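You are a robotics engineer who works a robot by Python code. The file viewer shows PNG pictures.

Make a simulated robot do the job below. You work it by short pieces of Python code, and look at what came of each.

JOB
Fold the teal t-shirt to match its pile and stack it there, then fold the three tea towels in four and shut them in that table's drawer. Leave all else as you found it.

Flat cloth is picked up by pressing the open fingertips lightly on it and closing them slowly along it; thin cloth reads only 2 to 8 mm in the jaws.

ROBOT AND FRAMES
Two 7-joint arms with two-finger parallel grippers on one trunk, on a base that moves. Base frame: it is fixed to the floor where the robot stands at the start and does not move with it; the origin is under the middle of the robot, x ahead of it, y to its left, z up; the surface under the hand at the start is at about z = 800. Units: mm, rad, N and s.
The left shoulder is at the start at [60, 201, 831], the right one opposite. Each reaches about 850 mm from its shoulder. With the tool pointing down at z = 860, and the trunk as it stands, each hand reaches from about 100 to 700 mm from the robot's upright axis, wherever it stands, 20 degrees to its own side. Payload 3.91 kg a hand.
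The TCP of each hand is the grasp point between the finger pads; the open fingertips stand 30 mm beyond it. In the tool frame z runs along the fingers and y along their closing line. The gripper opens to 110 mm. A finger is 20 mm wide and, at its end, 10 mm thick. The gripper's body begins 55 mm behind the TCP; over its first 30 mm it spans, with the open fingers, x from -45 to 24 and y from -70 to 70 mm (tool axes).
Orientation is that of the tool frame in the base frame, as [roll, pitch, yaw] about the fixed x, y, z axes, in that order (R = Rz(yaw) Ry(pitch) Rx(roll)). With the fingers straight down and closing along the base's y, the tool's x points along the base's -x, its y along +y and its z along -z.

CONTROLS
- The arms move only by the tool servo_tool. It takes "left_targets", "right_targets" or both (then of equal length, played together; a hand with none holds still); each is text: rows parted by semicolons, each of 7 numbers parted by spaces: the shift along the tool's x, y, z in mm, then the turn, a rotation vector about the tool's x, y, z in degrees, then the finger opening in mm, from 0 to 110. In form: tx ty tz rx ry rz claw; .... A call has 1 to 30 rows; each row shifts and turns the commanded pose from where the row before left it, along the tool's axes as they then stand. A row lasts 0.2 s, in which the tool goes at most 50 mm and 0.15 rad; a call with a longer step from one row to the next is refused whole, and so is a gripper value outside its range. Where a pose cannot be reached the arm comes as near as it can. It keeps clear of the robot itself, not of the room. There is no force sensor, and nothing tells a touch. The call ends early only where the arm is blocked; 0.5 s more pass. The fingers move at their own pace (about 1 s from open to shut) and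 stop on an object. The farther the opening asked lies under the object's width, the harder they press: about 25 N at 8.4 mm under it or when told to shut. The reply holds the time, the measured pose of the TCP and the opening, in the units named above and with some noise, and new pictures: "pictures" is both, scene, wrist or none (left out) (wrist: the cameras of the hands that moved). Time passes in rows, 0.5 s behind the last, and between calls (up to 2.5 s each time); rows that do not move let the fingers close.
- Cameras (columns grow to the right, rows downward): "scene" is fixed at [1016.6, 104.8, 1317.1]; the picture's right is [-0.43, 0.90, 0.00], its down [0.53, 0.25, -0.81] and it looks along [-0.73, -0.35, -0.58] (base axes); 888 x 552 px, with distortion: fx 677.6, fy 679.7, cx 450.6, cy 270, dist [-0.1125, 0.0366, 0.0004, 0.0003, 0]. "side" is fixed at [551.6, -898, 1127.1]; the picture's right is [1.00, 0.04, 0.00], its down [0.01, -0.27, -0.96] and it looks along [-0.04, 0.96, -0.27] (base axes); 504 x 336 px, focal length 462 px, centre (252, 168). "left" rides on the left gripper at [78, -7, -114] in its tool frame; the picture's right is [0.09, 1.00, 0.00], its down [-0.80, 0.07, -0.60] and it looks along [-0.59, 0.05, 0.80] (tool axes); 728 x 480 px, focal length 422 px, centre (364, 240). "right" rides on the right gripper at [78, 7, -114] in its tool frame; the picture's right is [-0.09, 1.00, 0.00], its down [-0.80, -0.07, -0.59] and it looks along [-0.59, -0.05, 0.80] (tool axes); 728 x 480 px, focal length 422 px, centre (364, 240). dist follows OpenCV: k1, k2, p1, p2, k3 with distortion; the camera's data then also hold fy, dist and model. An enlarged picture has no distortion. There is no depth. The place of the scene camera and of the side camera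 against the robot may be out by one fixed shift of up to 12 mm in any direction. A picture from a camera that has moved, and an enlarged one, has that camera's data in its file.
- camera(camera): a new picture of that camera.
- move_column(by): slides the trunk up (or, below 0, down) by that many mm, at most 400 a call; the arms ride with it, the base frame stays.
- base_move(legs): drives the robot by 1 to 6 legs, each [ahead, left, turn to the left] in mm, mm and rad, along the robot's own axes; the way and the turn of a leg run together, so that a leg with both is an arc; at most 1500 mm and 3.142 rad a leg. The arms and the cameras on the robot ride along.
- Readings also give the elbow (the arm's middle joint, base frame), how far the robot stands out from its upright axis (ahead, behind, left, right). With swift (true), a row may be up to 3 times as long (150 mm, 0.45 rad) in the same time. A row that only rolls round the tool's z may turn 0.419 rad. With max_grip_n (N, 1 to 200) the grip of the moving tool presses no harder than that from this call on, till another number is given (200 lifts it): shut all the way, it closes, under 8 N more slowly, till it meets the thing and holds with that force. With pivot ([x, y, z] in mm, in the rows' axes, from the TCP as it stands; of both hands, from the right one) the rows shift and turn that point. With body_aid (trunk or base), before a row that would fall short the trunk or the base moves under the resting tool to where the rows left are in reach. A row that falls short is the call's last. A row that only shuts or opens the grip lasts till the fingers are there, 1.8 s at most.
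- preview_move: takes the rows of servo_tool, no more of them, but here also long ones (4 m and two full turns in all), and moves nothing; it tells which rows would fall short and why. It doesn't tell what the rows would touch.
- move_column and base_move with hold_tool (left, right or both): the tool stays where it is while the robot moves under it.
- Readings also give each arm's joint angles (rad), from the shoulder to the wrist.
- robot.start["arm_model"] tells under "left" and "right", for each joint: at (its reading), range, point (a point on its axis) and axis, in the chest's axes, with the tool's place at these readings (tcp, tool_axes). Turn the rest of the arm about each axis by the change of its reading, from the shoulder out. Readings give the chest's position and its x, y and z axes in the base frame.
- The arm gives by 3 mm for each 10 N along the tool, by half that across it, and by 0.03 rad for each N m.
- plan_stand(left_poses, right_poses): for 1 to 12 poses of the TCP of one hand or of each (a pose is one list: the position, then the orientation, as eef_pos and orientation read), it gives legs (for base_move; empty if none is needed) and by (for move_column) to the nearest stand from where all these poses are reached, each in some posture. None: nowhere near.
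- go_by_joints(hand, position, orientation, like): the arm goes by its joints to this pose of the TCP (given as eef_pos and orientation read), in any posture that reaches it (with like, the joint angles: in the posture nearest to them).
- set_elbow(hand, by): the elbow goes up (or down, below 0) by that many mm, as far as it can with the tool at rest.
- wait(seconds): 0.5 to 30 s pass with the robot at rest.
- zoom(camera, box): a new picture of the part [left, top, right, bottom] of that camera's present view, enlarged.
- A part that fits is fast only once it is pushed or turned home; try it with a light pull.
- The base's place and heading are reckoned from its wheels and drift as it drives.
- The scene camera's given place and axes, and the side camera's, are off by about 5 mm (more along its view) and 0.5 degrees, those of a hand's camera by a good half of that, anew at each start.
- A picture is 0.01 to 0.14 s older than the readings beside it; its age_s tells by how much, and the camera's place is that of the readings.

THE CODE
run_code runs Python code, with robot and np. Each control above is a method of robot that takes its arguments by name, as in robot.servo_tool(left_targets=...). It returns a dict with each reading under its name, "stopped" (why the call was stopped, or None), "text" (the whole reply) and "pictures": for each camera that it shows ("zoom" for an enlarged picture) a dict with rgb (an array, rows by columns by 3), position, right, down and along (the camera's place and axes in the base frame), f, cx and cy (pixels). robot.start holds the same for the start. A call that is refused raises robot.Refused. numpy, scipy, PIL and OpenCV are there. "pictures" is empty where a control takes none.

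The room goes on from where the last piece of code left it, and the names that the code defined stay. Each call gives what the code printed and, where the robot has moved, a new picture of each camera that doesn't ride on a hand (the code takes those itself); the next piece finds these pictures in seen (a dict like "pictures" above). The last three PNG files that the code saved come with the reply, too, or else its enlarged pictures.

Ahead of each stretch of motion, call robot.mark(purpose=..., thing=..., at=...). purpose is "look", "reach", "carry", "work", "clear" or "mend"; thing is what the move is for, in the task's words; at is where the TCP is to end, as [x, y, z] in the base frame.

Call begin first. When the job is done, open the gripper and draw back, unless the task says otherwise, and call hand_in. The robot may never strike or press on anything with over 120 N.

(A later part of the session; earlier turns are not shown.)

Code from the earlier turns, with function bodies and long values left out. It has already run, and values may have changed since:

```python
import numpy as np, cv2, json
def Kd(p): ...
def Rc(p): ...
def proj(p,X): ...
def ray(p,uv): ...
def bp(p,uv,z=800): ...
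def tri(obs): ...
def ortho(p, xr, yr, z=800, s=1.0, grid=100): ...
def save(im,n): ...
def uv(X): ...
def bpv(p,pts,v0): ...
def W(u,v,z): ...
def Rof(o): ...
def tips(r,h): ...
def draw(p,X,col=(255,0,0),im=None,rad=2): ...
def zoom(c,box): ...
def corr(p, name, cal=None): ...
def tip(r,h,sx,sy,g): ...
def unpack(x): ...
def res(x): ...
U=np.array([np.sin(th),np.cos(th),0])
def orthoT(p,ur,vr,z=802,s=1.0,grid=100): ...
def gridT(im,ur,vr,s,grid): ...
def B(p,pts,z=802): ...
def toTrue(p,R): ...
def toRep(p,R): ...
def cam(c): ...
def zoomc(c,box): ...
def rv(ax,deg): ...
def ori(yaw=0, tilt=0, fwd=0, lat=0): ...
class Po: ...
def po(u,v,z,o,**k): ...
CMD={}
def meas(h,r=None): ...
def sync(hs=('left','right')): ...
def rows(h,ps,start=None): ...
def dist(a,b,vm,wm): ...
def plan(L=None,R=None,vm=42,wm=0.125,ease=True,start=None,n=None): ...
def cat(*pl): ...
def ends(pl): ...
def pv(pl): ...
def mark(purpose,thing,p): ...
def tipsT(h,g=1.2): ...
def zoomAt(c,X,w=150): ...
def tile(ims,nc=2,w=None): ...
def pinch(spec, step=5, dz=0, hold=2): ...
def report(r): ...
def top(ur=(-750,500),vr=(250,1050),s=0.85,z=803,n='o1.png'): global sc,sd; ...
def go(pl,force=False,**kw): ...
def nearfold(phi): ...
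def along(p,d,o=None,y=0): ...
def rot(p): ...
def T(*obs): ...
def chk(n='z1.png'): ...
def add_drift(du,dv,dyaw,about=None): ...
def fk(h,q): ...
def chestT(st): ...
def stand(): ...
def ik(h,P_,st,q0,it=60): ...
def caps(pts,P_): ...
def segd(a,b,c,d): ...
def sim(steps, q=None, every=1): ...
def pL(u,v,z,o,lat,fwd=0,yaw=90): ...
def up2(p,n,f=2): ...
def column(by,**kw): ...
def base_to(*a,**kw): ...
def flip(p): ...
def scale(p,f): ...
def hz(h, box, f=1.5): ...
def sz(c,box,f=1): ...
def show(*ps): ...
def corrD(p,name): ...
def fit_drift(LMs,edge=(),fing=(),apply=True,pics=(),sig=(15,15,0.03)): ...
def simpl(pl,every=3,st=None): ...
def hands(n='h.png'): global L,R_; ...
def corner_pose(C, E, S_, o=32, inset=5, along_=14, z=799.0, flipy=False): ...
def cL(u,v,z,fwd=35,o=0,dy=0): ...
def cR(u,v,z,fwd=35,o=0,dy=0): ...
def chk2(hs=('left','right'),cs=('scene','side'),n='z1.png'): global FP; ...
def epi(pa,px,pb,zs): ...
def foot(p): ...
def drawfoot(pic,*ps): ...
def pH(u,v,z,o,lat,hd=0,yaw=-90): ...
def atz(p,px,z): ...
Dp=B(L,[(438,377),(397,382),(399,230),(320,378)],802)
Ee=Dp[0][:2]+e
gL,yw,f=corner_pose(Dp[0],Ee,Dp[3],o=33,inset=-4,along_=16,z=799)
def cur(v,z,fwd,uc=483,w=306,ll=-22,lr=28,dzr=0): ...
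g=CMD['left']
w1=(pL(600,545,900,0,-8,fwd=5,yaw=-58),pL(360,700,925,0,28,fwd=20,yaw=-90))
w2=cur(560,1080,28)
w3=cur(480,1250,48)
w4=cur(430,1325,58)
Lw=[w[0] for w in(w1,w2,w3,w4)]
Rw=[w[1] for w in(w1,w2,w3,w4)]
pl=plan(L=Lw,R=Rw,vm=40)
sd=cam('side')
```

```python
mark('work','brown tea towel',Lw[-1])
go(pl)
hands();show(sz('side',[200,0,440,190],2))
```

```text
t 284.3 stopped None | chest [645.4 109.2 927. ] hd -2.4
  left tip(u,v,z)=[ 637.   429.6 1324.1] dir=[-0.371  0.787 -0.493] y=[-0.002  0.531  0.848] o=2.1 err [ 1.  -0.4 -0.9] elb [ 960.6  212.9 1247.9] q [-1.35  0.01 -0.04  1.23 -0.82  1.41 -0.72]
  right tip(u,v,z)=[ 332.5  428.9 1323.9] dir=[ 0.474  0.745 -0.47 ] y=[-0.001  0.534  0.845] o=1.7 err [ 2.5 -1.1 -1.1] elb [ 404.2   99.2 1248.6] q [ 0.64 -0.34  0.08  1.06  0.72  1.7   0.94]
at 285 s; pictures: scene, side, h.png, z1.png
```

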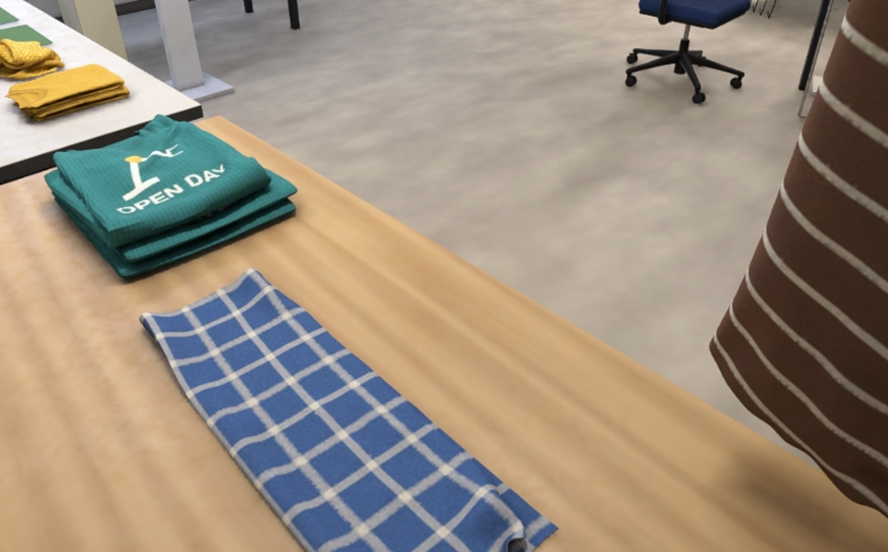

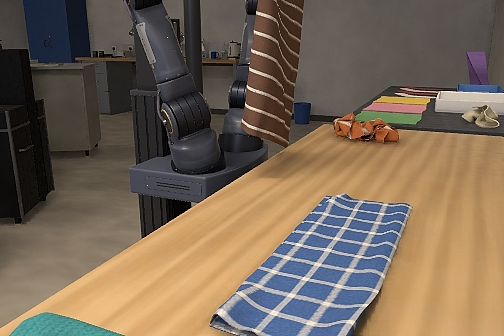

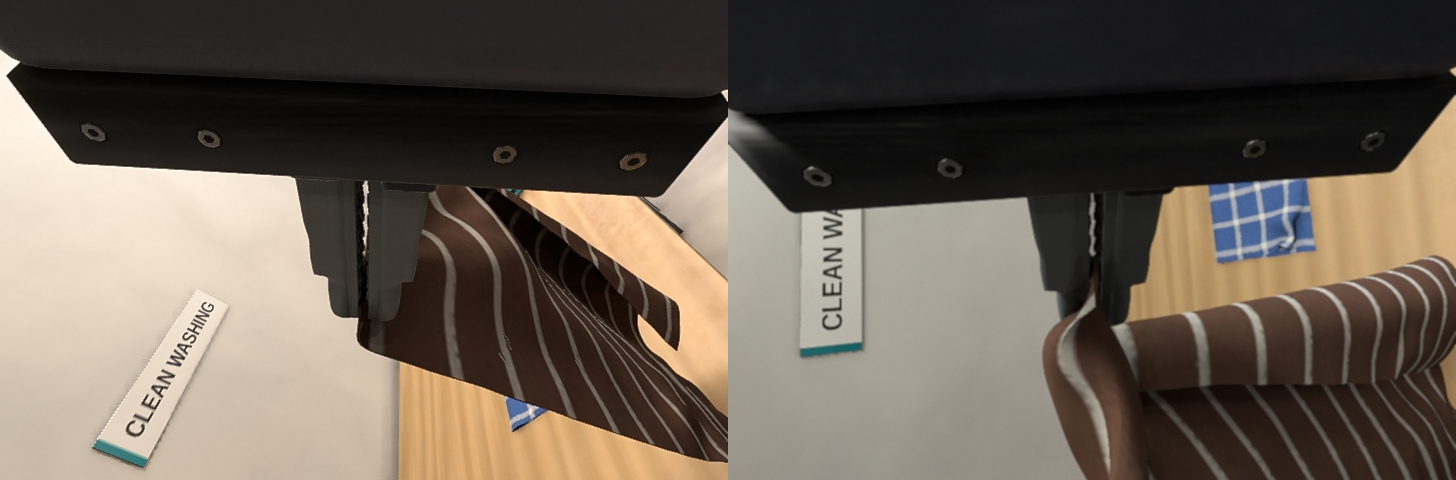

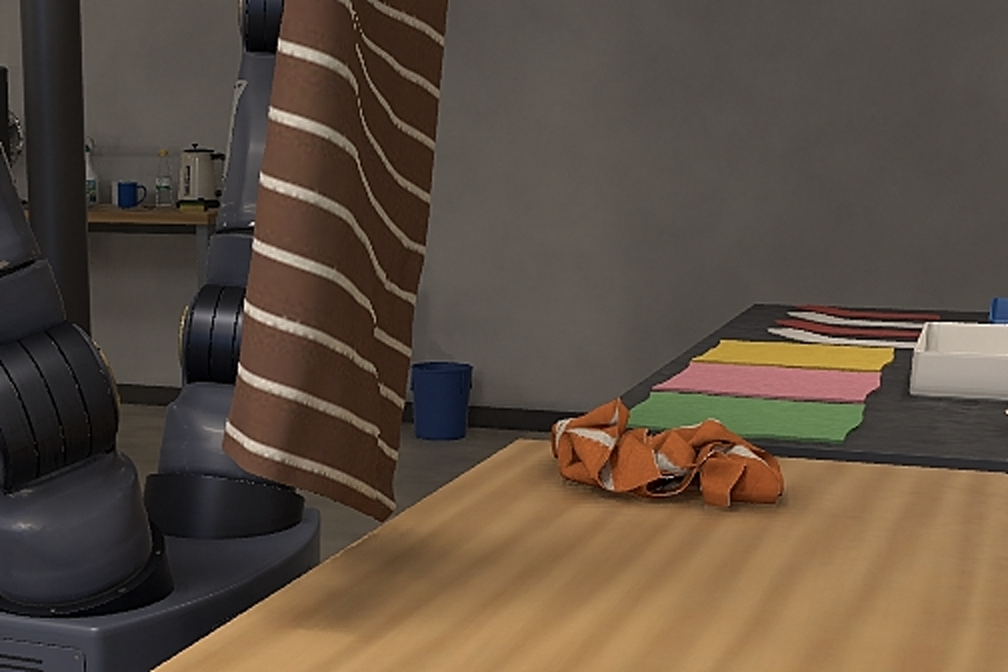

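```python
c1=hz('left',[430,170,728,480],1.5);c2=hz('right',[290,200,728,480],1.5);c3=sz('scene',[640,200,888,552],1.2)
show(c1,c2,c3)
```

```text
at 288 s; pictures: z1.png, z2.png, z3.png
```

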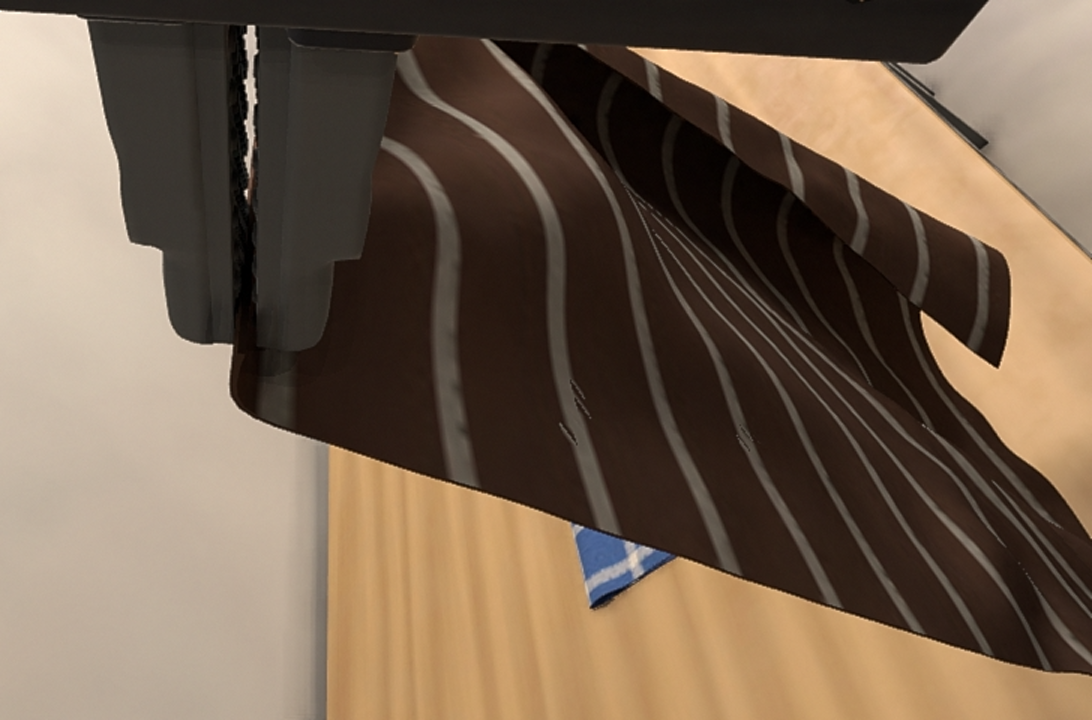

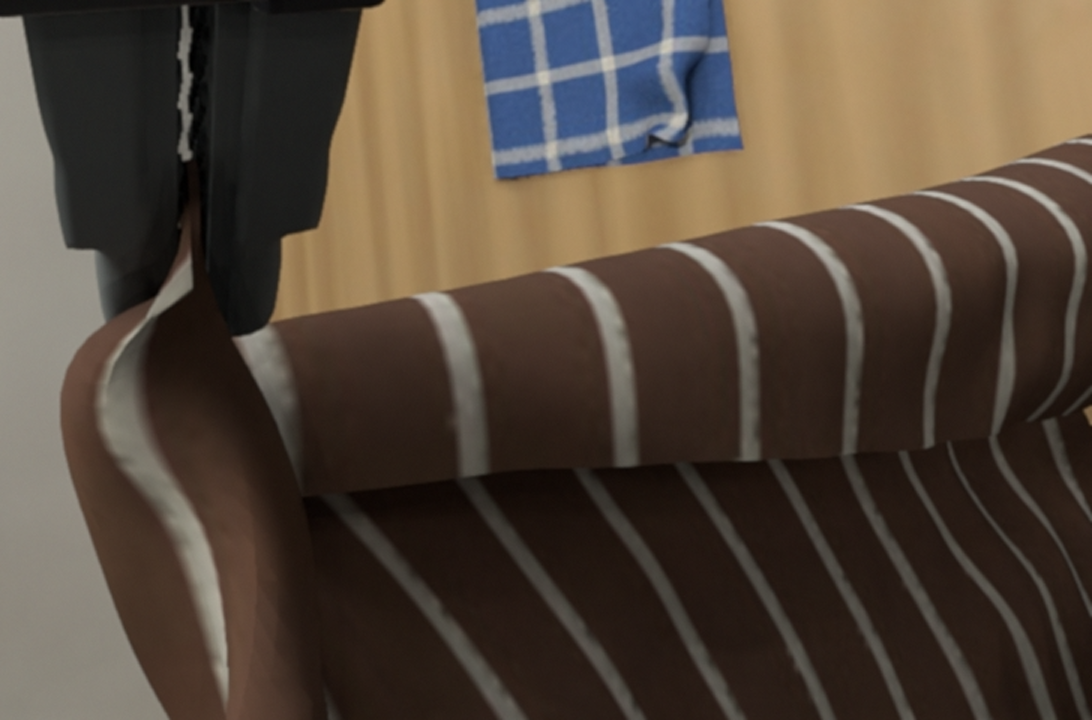

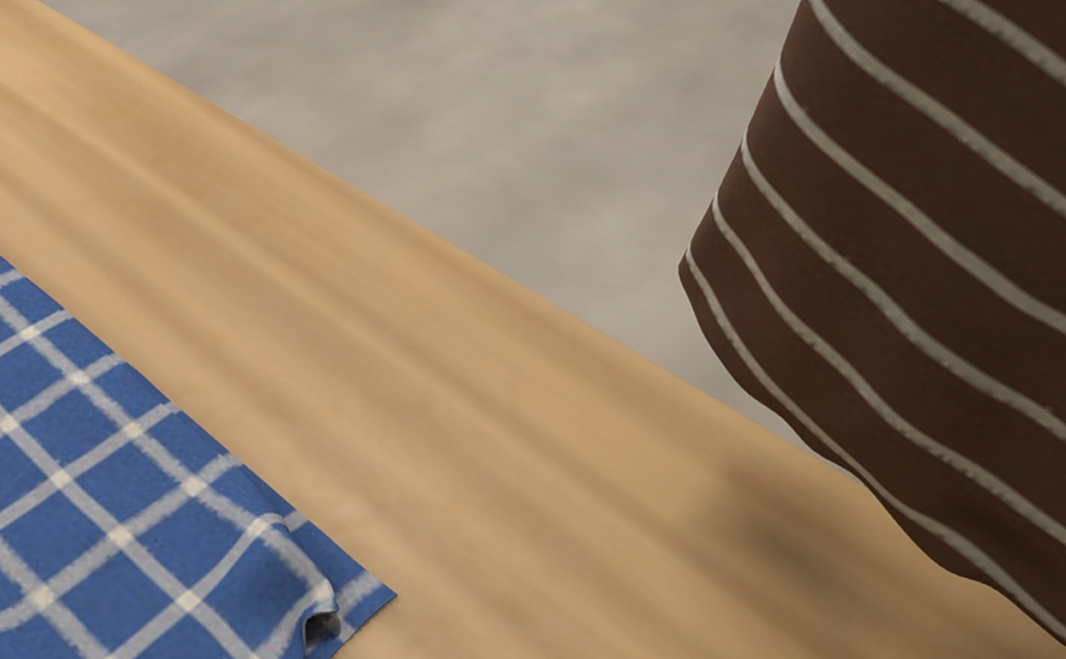

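```python
def cur2(v,z,fl,fr,lr,ll=-20,uc=483,w=308,dzr=0,dvr=0): return pL(uc+w/2,v,z,0,ll,fwd=fl,yaw=-90),pL(uc-w/2,v+dvr,z+dzr,0,lr,fwd=fr,yaw=-90)
ws=[cur2(570,1335,62,90,38),cur2(700,1335,68,120,45)]
pl=plan(L=[w[0] for w in ws],R=[w[1] for w in ws],vm=32)
q=simpl(pl,4);print(pv(pl)['text'])
ws2=[cur2(690,1290,64,120,45),cur2(600,1190,52,112,48),cur2(490,1085,40,100,52),cur2(390,1005,28,90,55),cur2(470,985,22,82,55),cur2(570,920,14,75,55),cur2(650,850,8,65,55),cur2(690,812,5,60,55)]
sim([(stand(),)+w for w in ws2],q=q)
```

```text
0  l e0 q[-1.3  0.  -0.1  1.2 -0.8  1.4 -0.8] elb[ 953  172 1248] | r e0 q[ 0.6 -0.3  0.1  1.1  0.7  1.6  0.9] elb[ 394   78 1249] | gap 278
4  l e0 q[-1.1  0.2 -0.2  1.1 -0.7  1.2 -1. ] elb[ 910  194 1258] | r e0 q[ 0.5 -0.2  0.   1.2  1.1  1.3  0.4] elb[ 353  119 1249] | gap 289
8  l e0 q[-0.9  0.4 -0.2  0.9 -0.5  1.  -1.2] elb[ 866  242 1256] | r e0 q[ 0.4  0.2  0.1  1.1  1.5  1.2 -0.2] elb[ 305  223 1230] | gap 289
10  l e0 q[-0.8  0.4 -0.2  0.8 -0.4  0.9 -1.3] elb[ 851  268 1250] | r e0 q[ 0.4  0.4  0.1  0.9  1.5  1.2 -0.4] elb[ 289  274 1208] | gap 289
preview(11): every row is in reach
every row is in reach
0  l e0 q[-0.8  0.4 -0.2  1.  -0.4  0.9 -1.2] elb[ 867  252 1254] | r e0 q[ 0.5  0.3  0.1  1.1  1.6  1.3 -0.5] elb[ 288  260 1212] | gap 289
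1  l e0 q[-1.   0.2 -0.2  1.4 -0.5  0.9 -0.9] elb[ 919  198 1256] | r e0 q[ 0.6  0.1  0.   1.6  1.6  1.5 -0.7] elb[ 305  201 1233] | gap 289
2  l e0 q[-1.1 -0.  -0.2  1.8 -0.6  0.9 -0.6] elb[ 970  165 1241] | r e0 q[ 0.8  0.  -0.1  1.9  1.3  1.7 -0.8] elb[ 324  170 1243] | gap 270
3  l e0 q[-1.2 -0.1 -0.1  2.1 -0.5  1.  -0.4] elb[ 998  154 1228] | r e0 q[ 1.   0.  -0.3  2.1  1.   1.9 -0.9] elb[ 321  171 1242] | gap 204
4  l e0 q[-1.1  0.1 -0.3  2.  -0.3  0.9 -0.8] elb[ 943  180 1251] | r e0 q[ 0.8  0.1 -0.2  2.   1.1  1.7 -0.7] elb[ 298  196 1230] | gap 252
5  l e0 q[-0.8  0.4 -0.4  1.7  0.1  0.8 -1.2] elb[ 860  265 1251] | r e0 q[ 0.7  0.4 -0.1  1.8  1.2  1.5 -0.6] elb[ 253  267 1187] | gap 290
6  l e0 q[-0.6  0.7 -0.3  1.4  0.2  0.9 -1.4] elb[ 818  358 1206] | r e0 q[ 0.6  0.7 -0.1  1.5  1.1  1.3 -0.4] elb[ 236  337 1132] | gap 290
7  l e0 q[-0.5  0.9 -0.3  1.2  0.3  1.  -1.5] elb[ 805  403 1167] | r e0 q[ 0.6  0.8 -0.1  1.3  1.1  1.3 -0.3] elb[ 235  372 1096] | gap 290
at 288 s; pictures: scene, side
```

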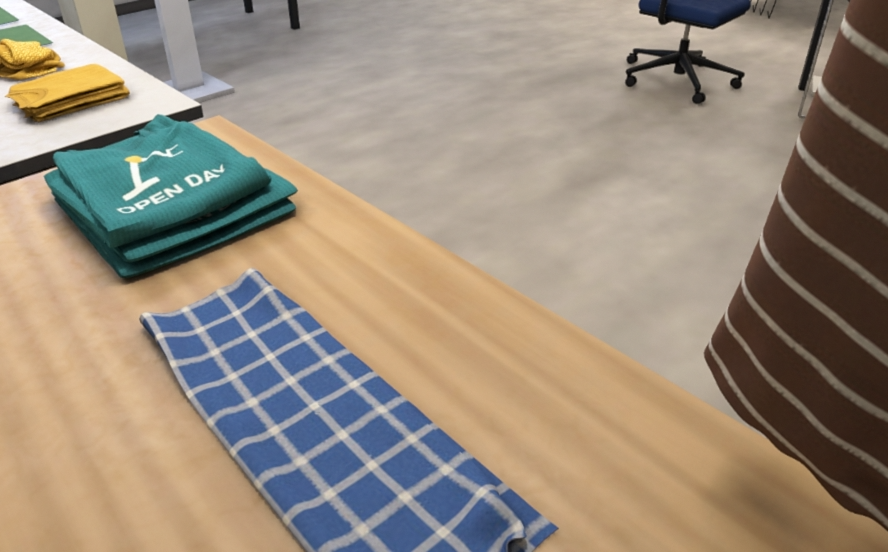

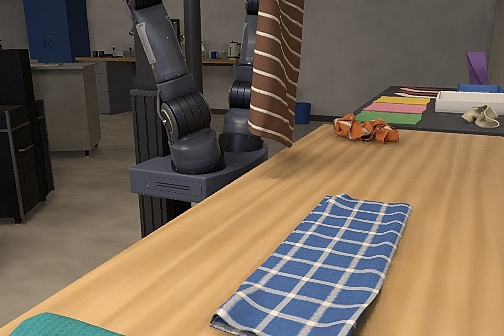

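```python
mark('work','brown tea towel',ws[-1][0])
go(pl);robot.wait(seconds=0.8)
hands();show(sz('side',[300,0,504,190],2))
```

```text
t 291.8 stopped None | chest [643.7 110.3 928.6] hd -2.4
  left tip(u,v,z)=[ 638.1  698.9 1335.9] dir=[-0.339  0.871 -0.356] y=[-0.004  0.377  0.926] o=2.1 err [ 1.1 -1.1  0.9] elb [ 849.4  303.2 1251.3] q [-0.85  0.44 -0.24  0.78 -0.39  0.94 -1.28]
  right tip(u,v,z)=[ 329.2  700.6 1335. ] dir=[0.706 0.613 0.354] y=[-0.002 -0.498  0.867] o=1.7 err [0.2 0.6 0. ] elb [ 289.1  289.6 1211.6] q [ 0.41  0.35  0.07  0.96  1.56  1.25 -0.36]
at 294 s; pictures: scene, side, h.png, z1.png
```

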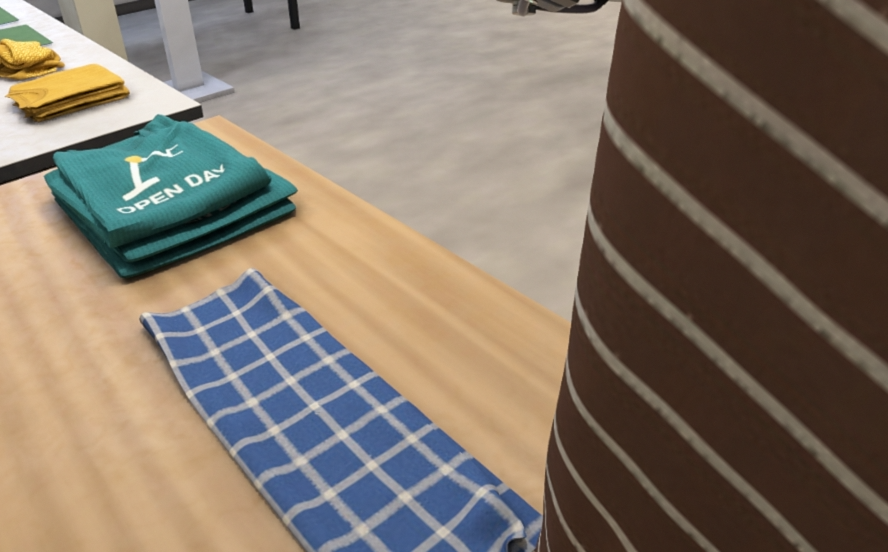

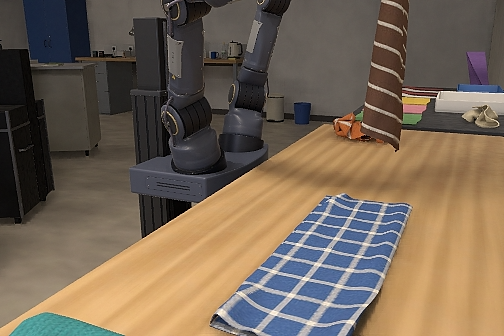

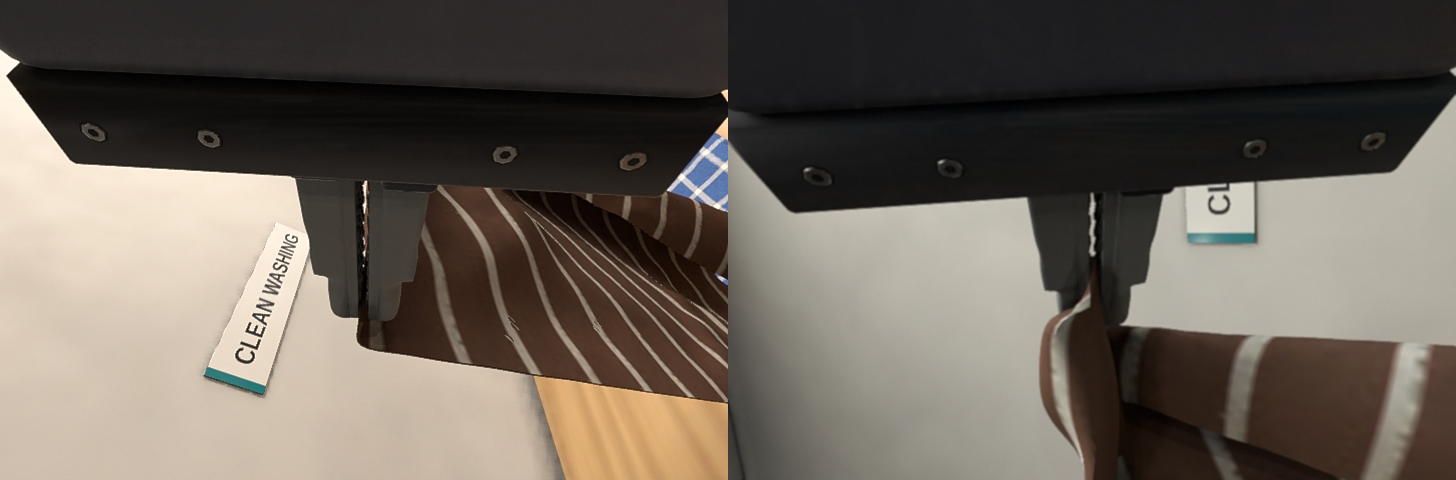

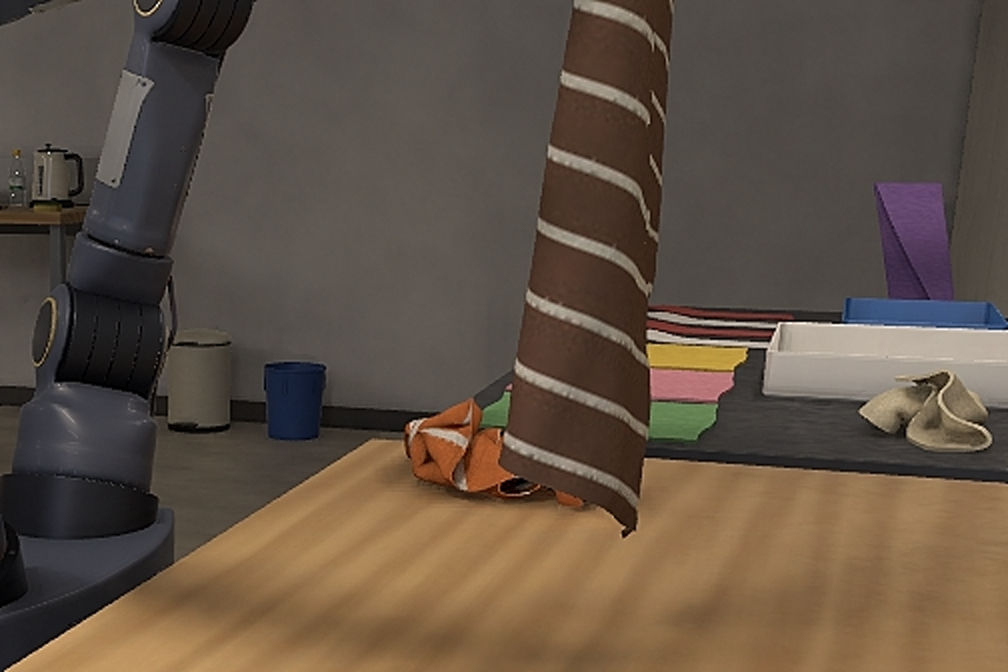

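```python
a,b=CMD['left'],CMD['right']
go({'left':[a.mv(u=2),a.mv(u=4),a.mv(u=5)],'right':[b.mv(u=-3),b.mv(u=-7),b.mv(u=-9)]});robot.wait(seconds=0.6)
hands();show(sz('side',[300,0,504,190],2))
```

```text
t 297.1 stopped None | chest [643.7 110.3 928.6] hd -2.4
  left tip(u,v,z)=[ 640.8  700.3 1335.8] dir=[-0.344  0.869 -0.356] y=[-0.005  0.378  0.926] o=2.1 err [-1.2  0.3  0.8] elb [ 852.7  305.5 1252.4] q [-0.84  0.43 -0.24  0.78 -0.38  0.94 -1.29]
  right tip(u,v,z)=[ 320.4  700.3 1335.2] dir=[0.709 0.61  0.354] y=[-0.005 -0.498  0.867] o=1.7 err [0.4 0.3 0.2] elb [ 286.2  292.3 1210.3] q [ 0.42  0.36  0.06  0.93  1.56  1.27 -0.34]
at 298 s; pictures: scene, side, h.png, z1.png
```

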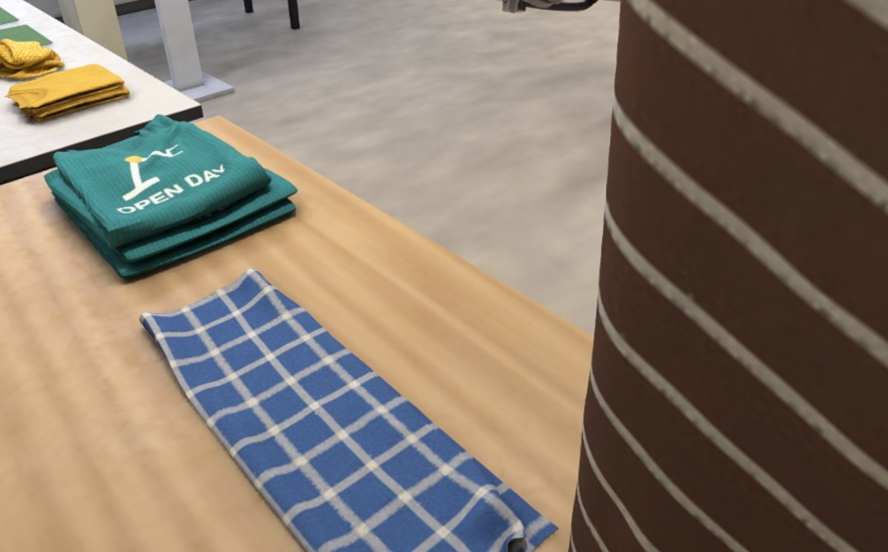

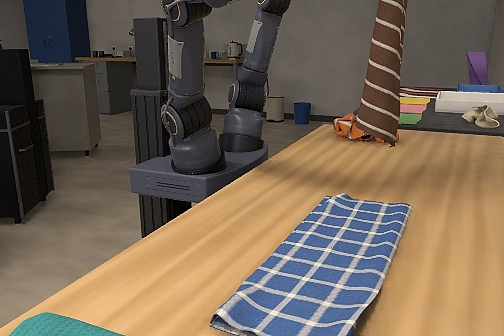

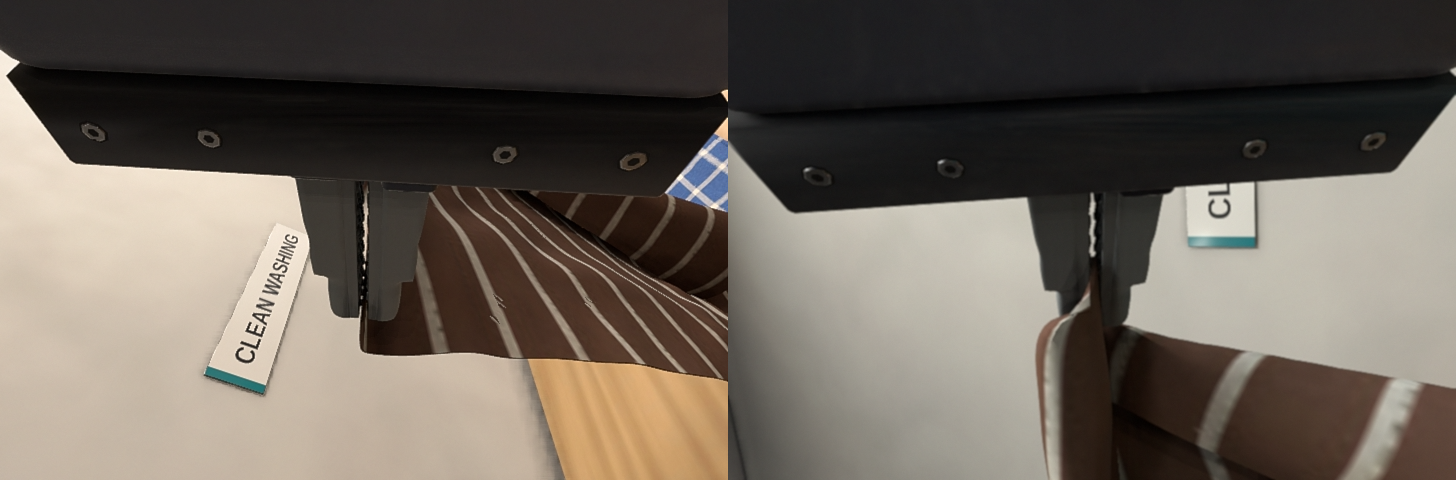

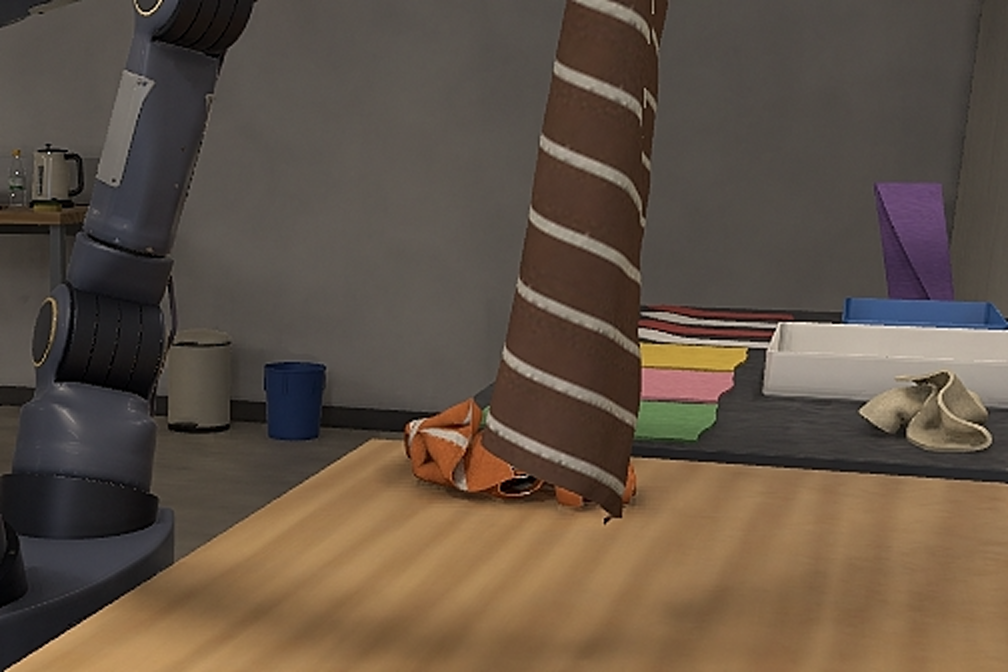

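```python
st=(450,112,0,928.6)
def c3_(v,z,fl,fr,lr,ll=-20,dzr=0,dvr=0,w=317): return cur2(v,z,fl,fr,lr,ll=ll,uc=481,w=w,dzr=dzr,dvr=dvr)
ws=[(CMD['left'],CMD['right']),c3_(640,1335,64,75,55),c3_(560,1333,58,30,68),c3_(490,1330,54,-15,80),c3_(440,1328,52,-65,88)]
ws2=[c3_(445,1280,48,-65,88),c3_(530,1185,42,-60,84),c3_(630,1090,36,-55,80),c3_(735,1000,32,-50,75),c3_(680,985,25,-45,72),c3_(590,940,18,-40,65),c3_(500,875,10,-35,55),c3_(435,814,0,-30,45)]
sim([(st,)+w for w in ws+ws2])
```

```text
0  l e0 q[-0.4  0.2 -0.2  0.9  0.   1.  -1.8] elb[ 737  232 1249] | r e0 q[ 0.1  0.2  0.2  1.3  1.6  0.8 -0.7] elb[ 128  245 1235] | gap 293
1  l e0 q[-0.6  0.1 -0.2  1.  -0.1  1.1 -1.6] elb[ 755  190 1249] | r e0 q[-0.   0.2  0.1  1.   0.8  1.1  0.8] elb[ 136  224 1243] | gap 293
2  l e0 q[-0.7 -0.1 -0.1  1.  -0.3  1.3 -1.5] elb[ 783  150 1239] | r e0 q[-0.   0.3  0.1  0.7  0.8  1.7  1.6] elb[ 139  258 1236] | gap 293
3  l e0 q[-0.8 -0.2 -0.   1.1 -0.4  1.4 -1.3] elb[ 806  124 1225] | r e0 q[0.1 0.1 0.1 1.  1.1 1.8 2.2] elb[ 131  218 1242] | gap 293
4  l e0 q[-0.8 -0.3  0.1  1.1 -0.5  1.5 -1.2] elb[ 821  108 1214] | r e0 q[ 0.1 -0.1  0.   1.3  1.2  1.8  3. ] elb[ 135  151 1246] | gap 293
5  l e0 q[-0.8 -0.3  0.   1.3 -0.4  1.5 -1.2] elb[ 831   94 1204] | r e0 q[ 0.1 -0.1  0.   1.5  1.2  1.8  2.8] elb[ 136  146 1246] | gap 293
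6  l e0 q[-0.8 -0.2 -0.3  1.5 -0.3  1.2 -1.4] elb[ 815  115 1219] | r e0 q[ 0.1  0.2 -0.   1.4  1.1  1.8  2.5] elb[ 126  243 1235] | gap 293
7  l e0 q[-0.7  0.1 -0.6  1.5  0.   1.  -1.7] elb[ 751  190 1251] | r e0 q[ 0.2  0.6 -0.   1.1  1.1  1.8  2.3] elb[ 124  360 1179] | gap 293
8  l e0 q[-0.5  0.5 -0.6  1.3  0.4  1.  -2. ] elb[ 690  310 1234] | r e0 q[ 0.2  1.1 -0.   0.4  1.   1.9  2.4] elb[ 151  474 1041] | gap 293
9  l e0 q[-0.5  0.4 -0.7  1.4  0.3  1.  -1.9] elb[ 698  281 1245] | r e0 q[ 0.2  0.9 -0.1  0.9  0.9  1.8  2.1] elb[ 136  431 1113] | gap 293
10  l e0 q[-0.7  0.2 -0.7  1.7  0.2  1.  -1.8] elb[ 724  227 1254] | r e0 q[ 0.1  0.7 -0.1  1.3  0.8  1.7  1.7] elb[ 130  381 1166] | gap 293
11  l e0 q[-0.7  0.1 -0.8  2.   0.1  0.9 -1.7] elb[ 748  195 1251] | r e0 q[ 0.1  0.5 -0.2  1.7  0.6  1.5  1.5] elb[ 131  345 1193] | gap 293
12  l e0 q[-0.6  0.2 -0.8  2.2  0.1  0.8 -1.8] elb[ 737  212 1253] | r e0 q[ 0.1  0.5 -0.2  2.   0.5  1.2  1.3] elb[ 136  329 1205] | gap 293
at 298 s; pictures: none, as the robot has not moved
```

```python
def c4_(v,z,fl,fr,lr,uc,ll=-20,w=316): return cur2(v,z,fl,fr,lr,ll=ll,uc=uc,w=w)
ws=[c4_(640,1335,64,80,52,560,w=314),c4_(560,1333,58,35,66,640,w=312),c4_(490,1330,54,-12,78,668,w=312),c4_(440,1330,52,-52,85,672,w=314)]
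pl=plan(L=[w[0] for w in ws],R=[w[1] for w in ws],vm=32,wm=0.135);print(len(pl['left']))
q=simpl(pl,5)
mark('mend','brown tea towel',ws[-1][1])
r=go(pl)
if r: robot.wait(seconds=0.6)
hands();show(sz('side',[220,0,424,190],2))
```

```text
25
0  l e0 q[-0.8  0.4 -0.2  0.8 -0.4  0.9 -1.3] elb[ 859  258 1254] | r e0 q[ 0.4  0.3  0.1  1.   1.5  1.3 -0.3] elb[ 291  268 1214] | gap 293
5  l e0 q[-0.9  0.2 -0.2  1.  -0.4  1.  -1.3] elb[ 915  211 1256] | r e0 q[ 0.2  0.2 -0.   0.9  1.   1.3  0.6] elb[ 317  228 1237] | gap 293
10  l e0 q[-0.9 -0.  -0.2  1.1 -0.4  1.2 -1.4] elb[ 963  168 1245] | r e0 q[0.  0.2 0.  0.7 0.8 1.7 1.3] elb[ 327  245 1237] | gap 293
15  l e0 q[-0.9 -0.1 -0.2  1.1 -0.5  1.4 -1.3] elb[ 993  143 1231] | r e0 q[-0.   0.2  0.   0.8  1.   1.8  1.9] elb[ 329  240 1239] | gap 293
20  l e0 q[-0.9 -0.2 -0.1  1.1 -0.5  1.5 -1.2] elb[1012  127 1219] | r e0 q[0.  0.1 0.  1.1 1.1 1.8 2.4] elb[ 326  200 1244] | gap 293
24  l e0 q[-0.9 -0.3 -0.   1.1 -0.5  1.6 -1.2] elb[1021  121 1213] | r e0 q[ 0.  -0.   0.   1.2  1.2  1.8  2.8] elb[ 326  163 1246] | gap 293
t 303.9 stopped None | chest [645.9 110.3 929. ] hd -2.4
  left tip(u,v,z)=[ 829.5  438.  1329.9] dir=[-0.34   0.743 -0.576] y=[-0.001  0.612  0.791] o=2.1 err [ 0.5 -2.  -0.1] elb [1028.8  168.1 1212.8] q [-0.97 -0.26 -0.02  1.14 -0.57  1.58 -1.16]
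  right tip(u,v,z)=[ 518.1  439.9 1330.8] dir=[ 0.996 -0.074 -0.053] y=[ 0.003  0.612 -0.791] o=1.7 err [ 3.1 -0.1  0.8] elb [ 330.6  182.7 1246.7] q [ 0.06 -0.02  0.03  1.24  1.22  1.8   2.8 ]
at 305 s; pictures: scene, side, h.png, z1.png
```

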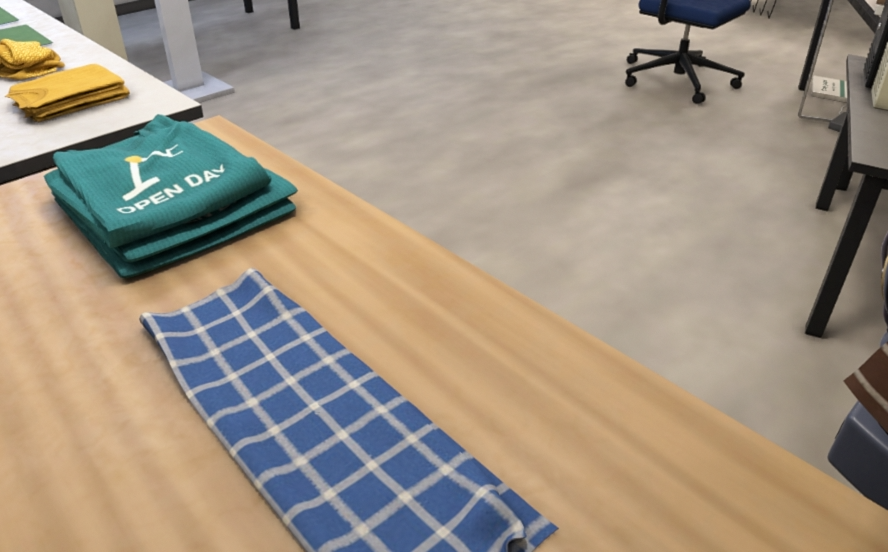

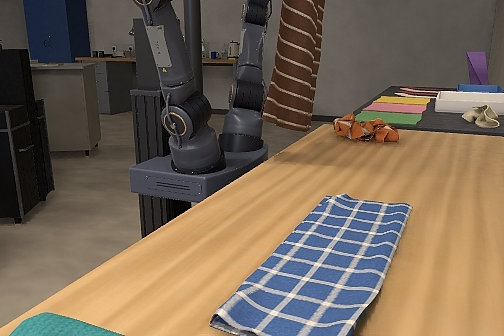

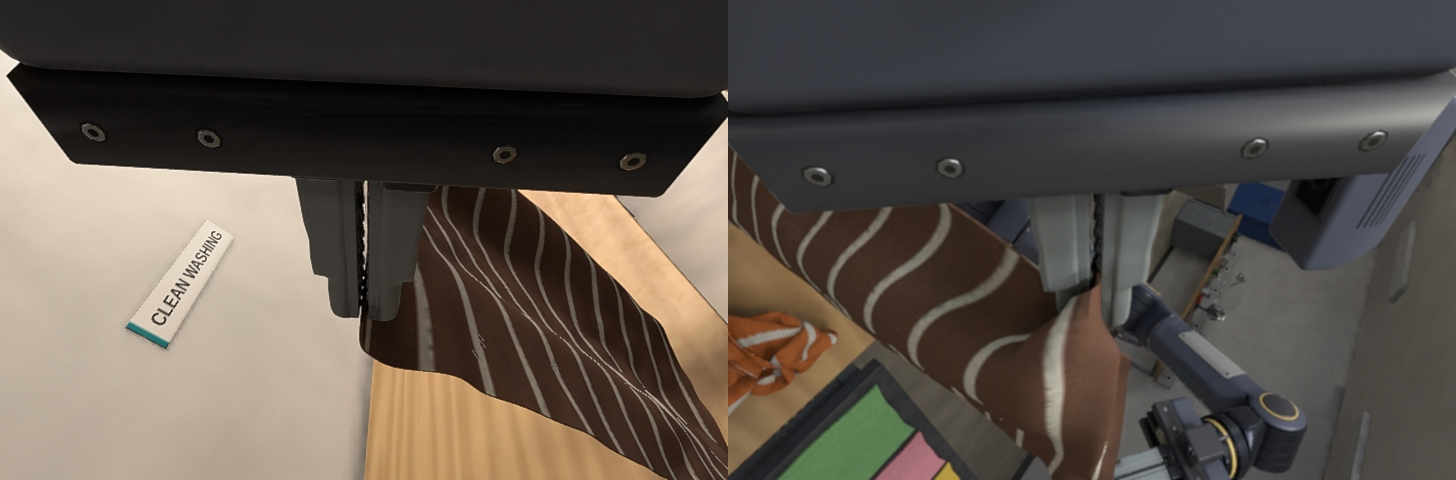

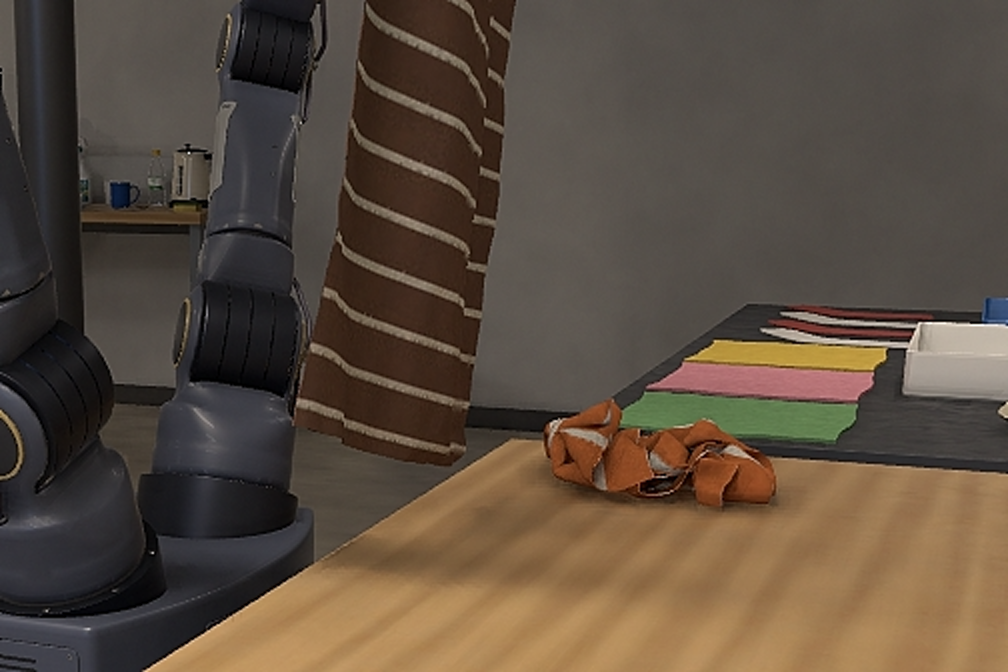

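```python
robot.mark(purpose='carry',thing='brown tea towel',at=[float(x) for x in CMD['left'].mv(u=-190).tcp])
base_to(456,112,0)
robot.wait(seconds=0.6)
sc=cam('scene');s1=sz('side',[200,20,404,190],2);hands();show(s1)
```

```text
leg [   2.189 -189.902    0.005]
t 307.1 stopped None | chest [451.1 112.5 927.9] hd -2.2
  left tip(u,v,z)=[ 635.6  436.3 1329.5] dir=[-0.341  0.743 -0.576] y=[0.002 0.613 0.79 ] o=2.1 err [0. 0. 0.] elb [ 834.6  163.4 1209.2] q [-0.97 -0.26 -0.02  1.14 -0.57  1.58 -1.16]
  right tip(u,v,z)=[ 324.8  440.8 1330.4] dir=[ 0.996 -0.076 -0.054] y=[ 0.003  0.61  -0.792] o=1.7 err [0. 0. 0.] elb [ 135.7  178.2 1247.8] q [ 0.06 -0.02  0.03  1.24  1.22  1.8   2.8 ]
at 308 s; pictures: scene, side, h.png, z1.png
```

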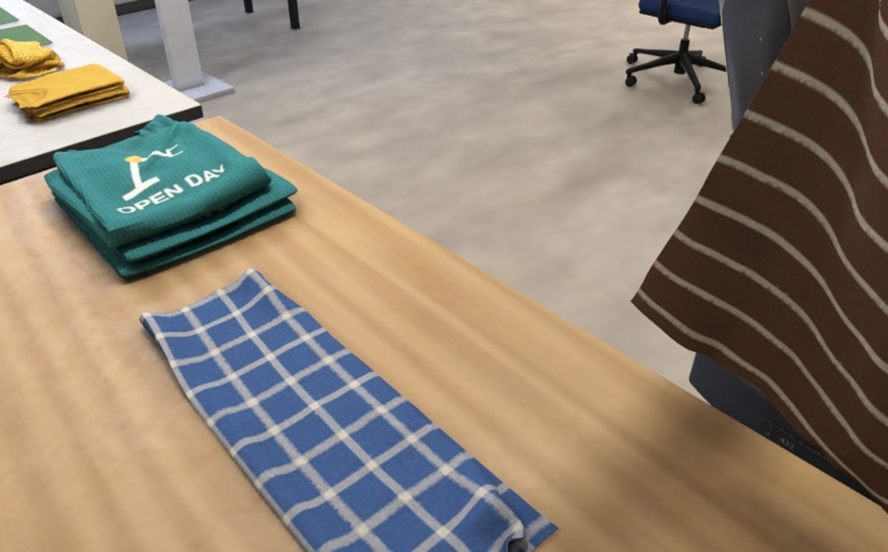

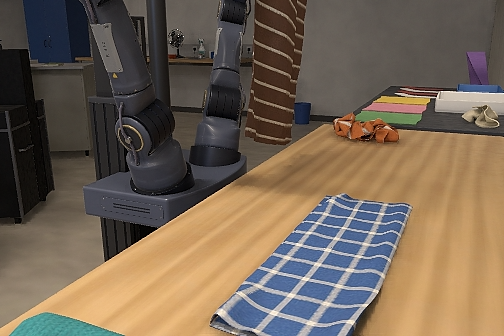

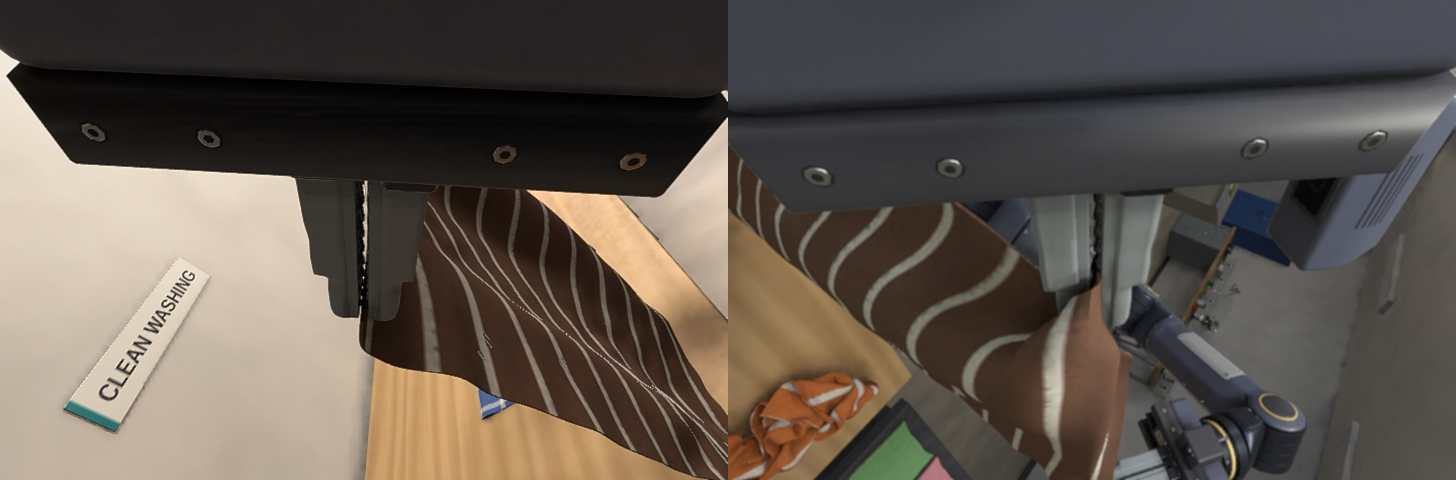

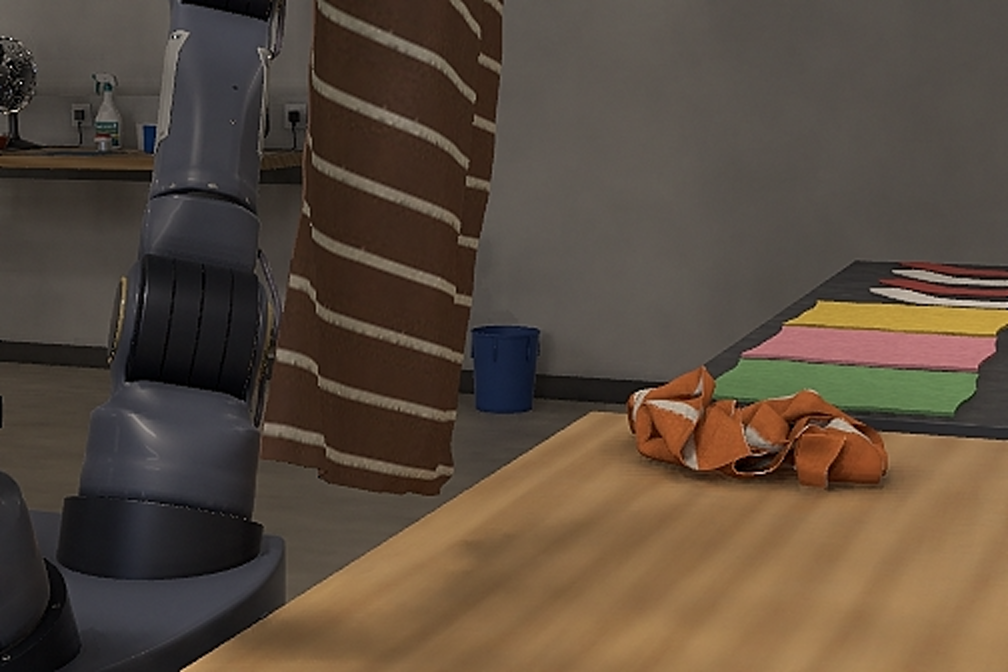

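```python
print('right bottom',T((sc,(631,302)),(s1,(260,460))))
print('kink',T((sc,(702,357)),(s1,(319,478))))
for uu in (600,640): 
    d=ray(s1,[(440,493)])[0];o=s1['position'];print(uv(o+d*(uu-o@U)/(d@U)))
```

```text
right bottom (array([216.7, 439.2, 927.8]), np.float64(4.7))
kink (array([296.7, 436.8, 904.3]), np.float64(0.1))
[[600.  404.  828.9]]
[[640.  390.  819.2]]
at 308 s; pictures: none, as the robot has not moved
```

```python
sc=cam('scene');s1=sz('side',[200,0,404,170],2);c1=hz('left',[430,170,728,480],1.5);show(sc,s1,c1)
```

```text
at 310 s; pictures: z1.png, z2.png, z3.png
```

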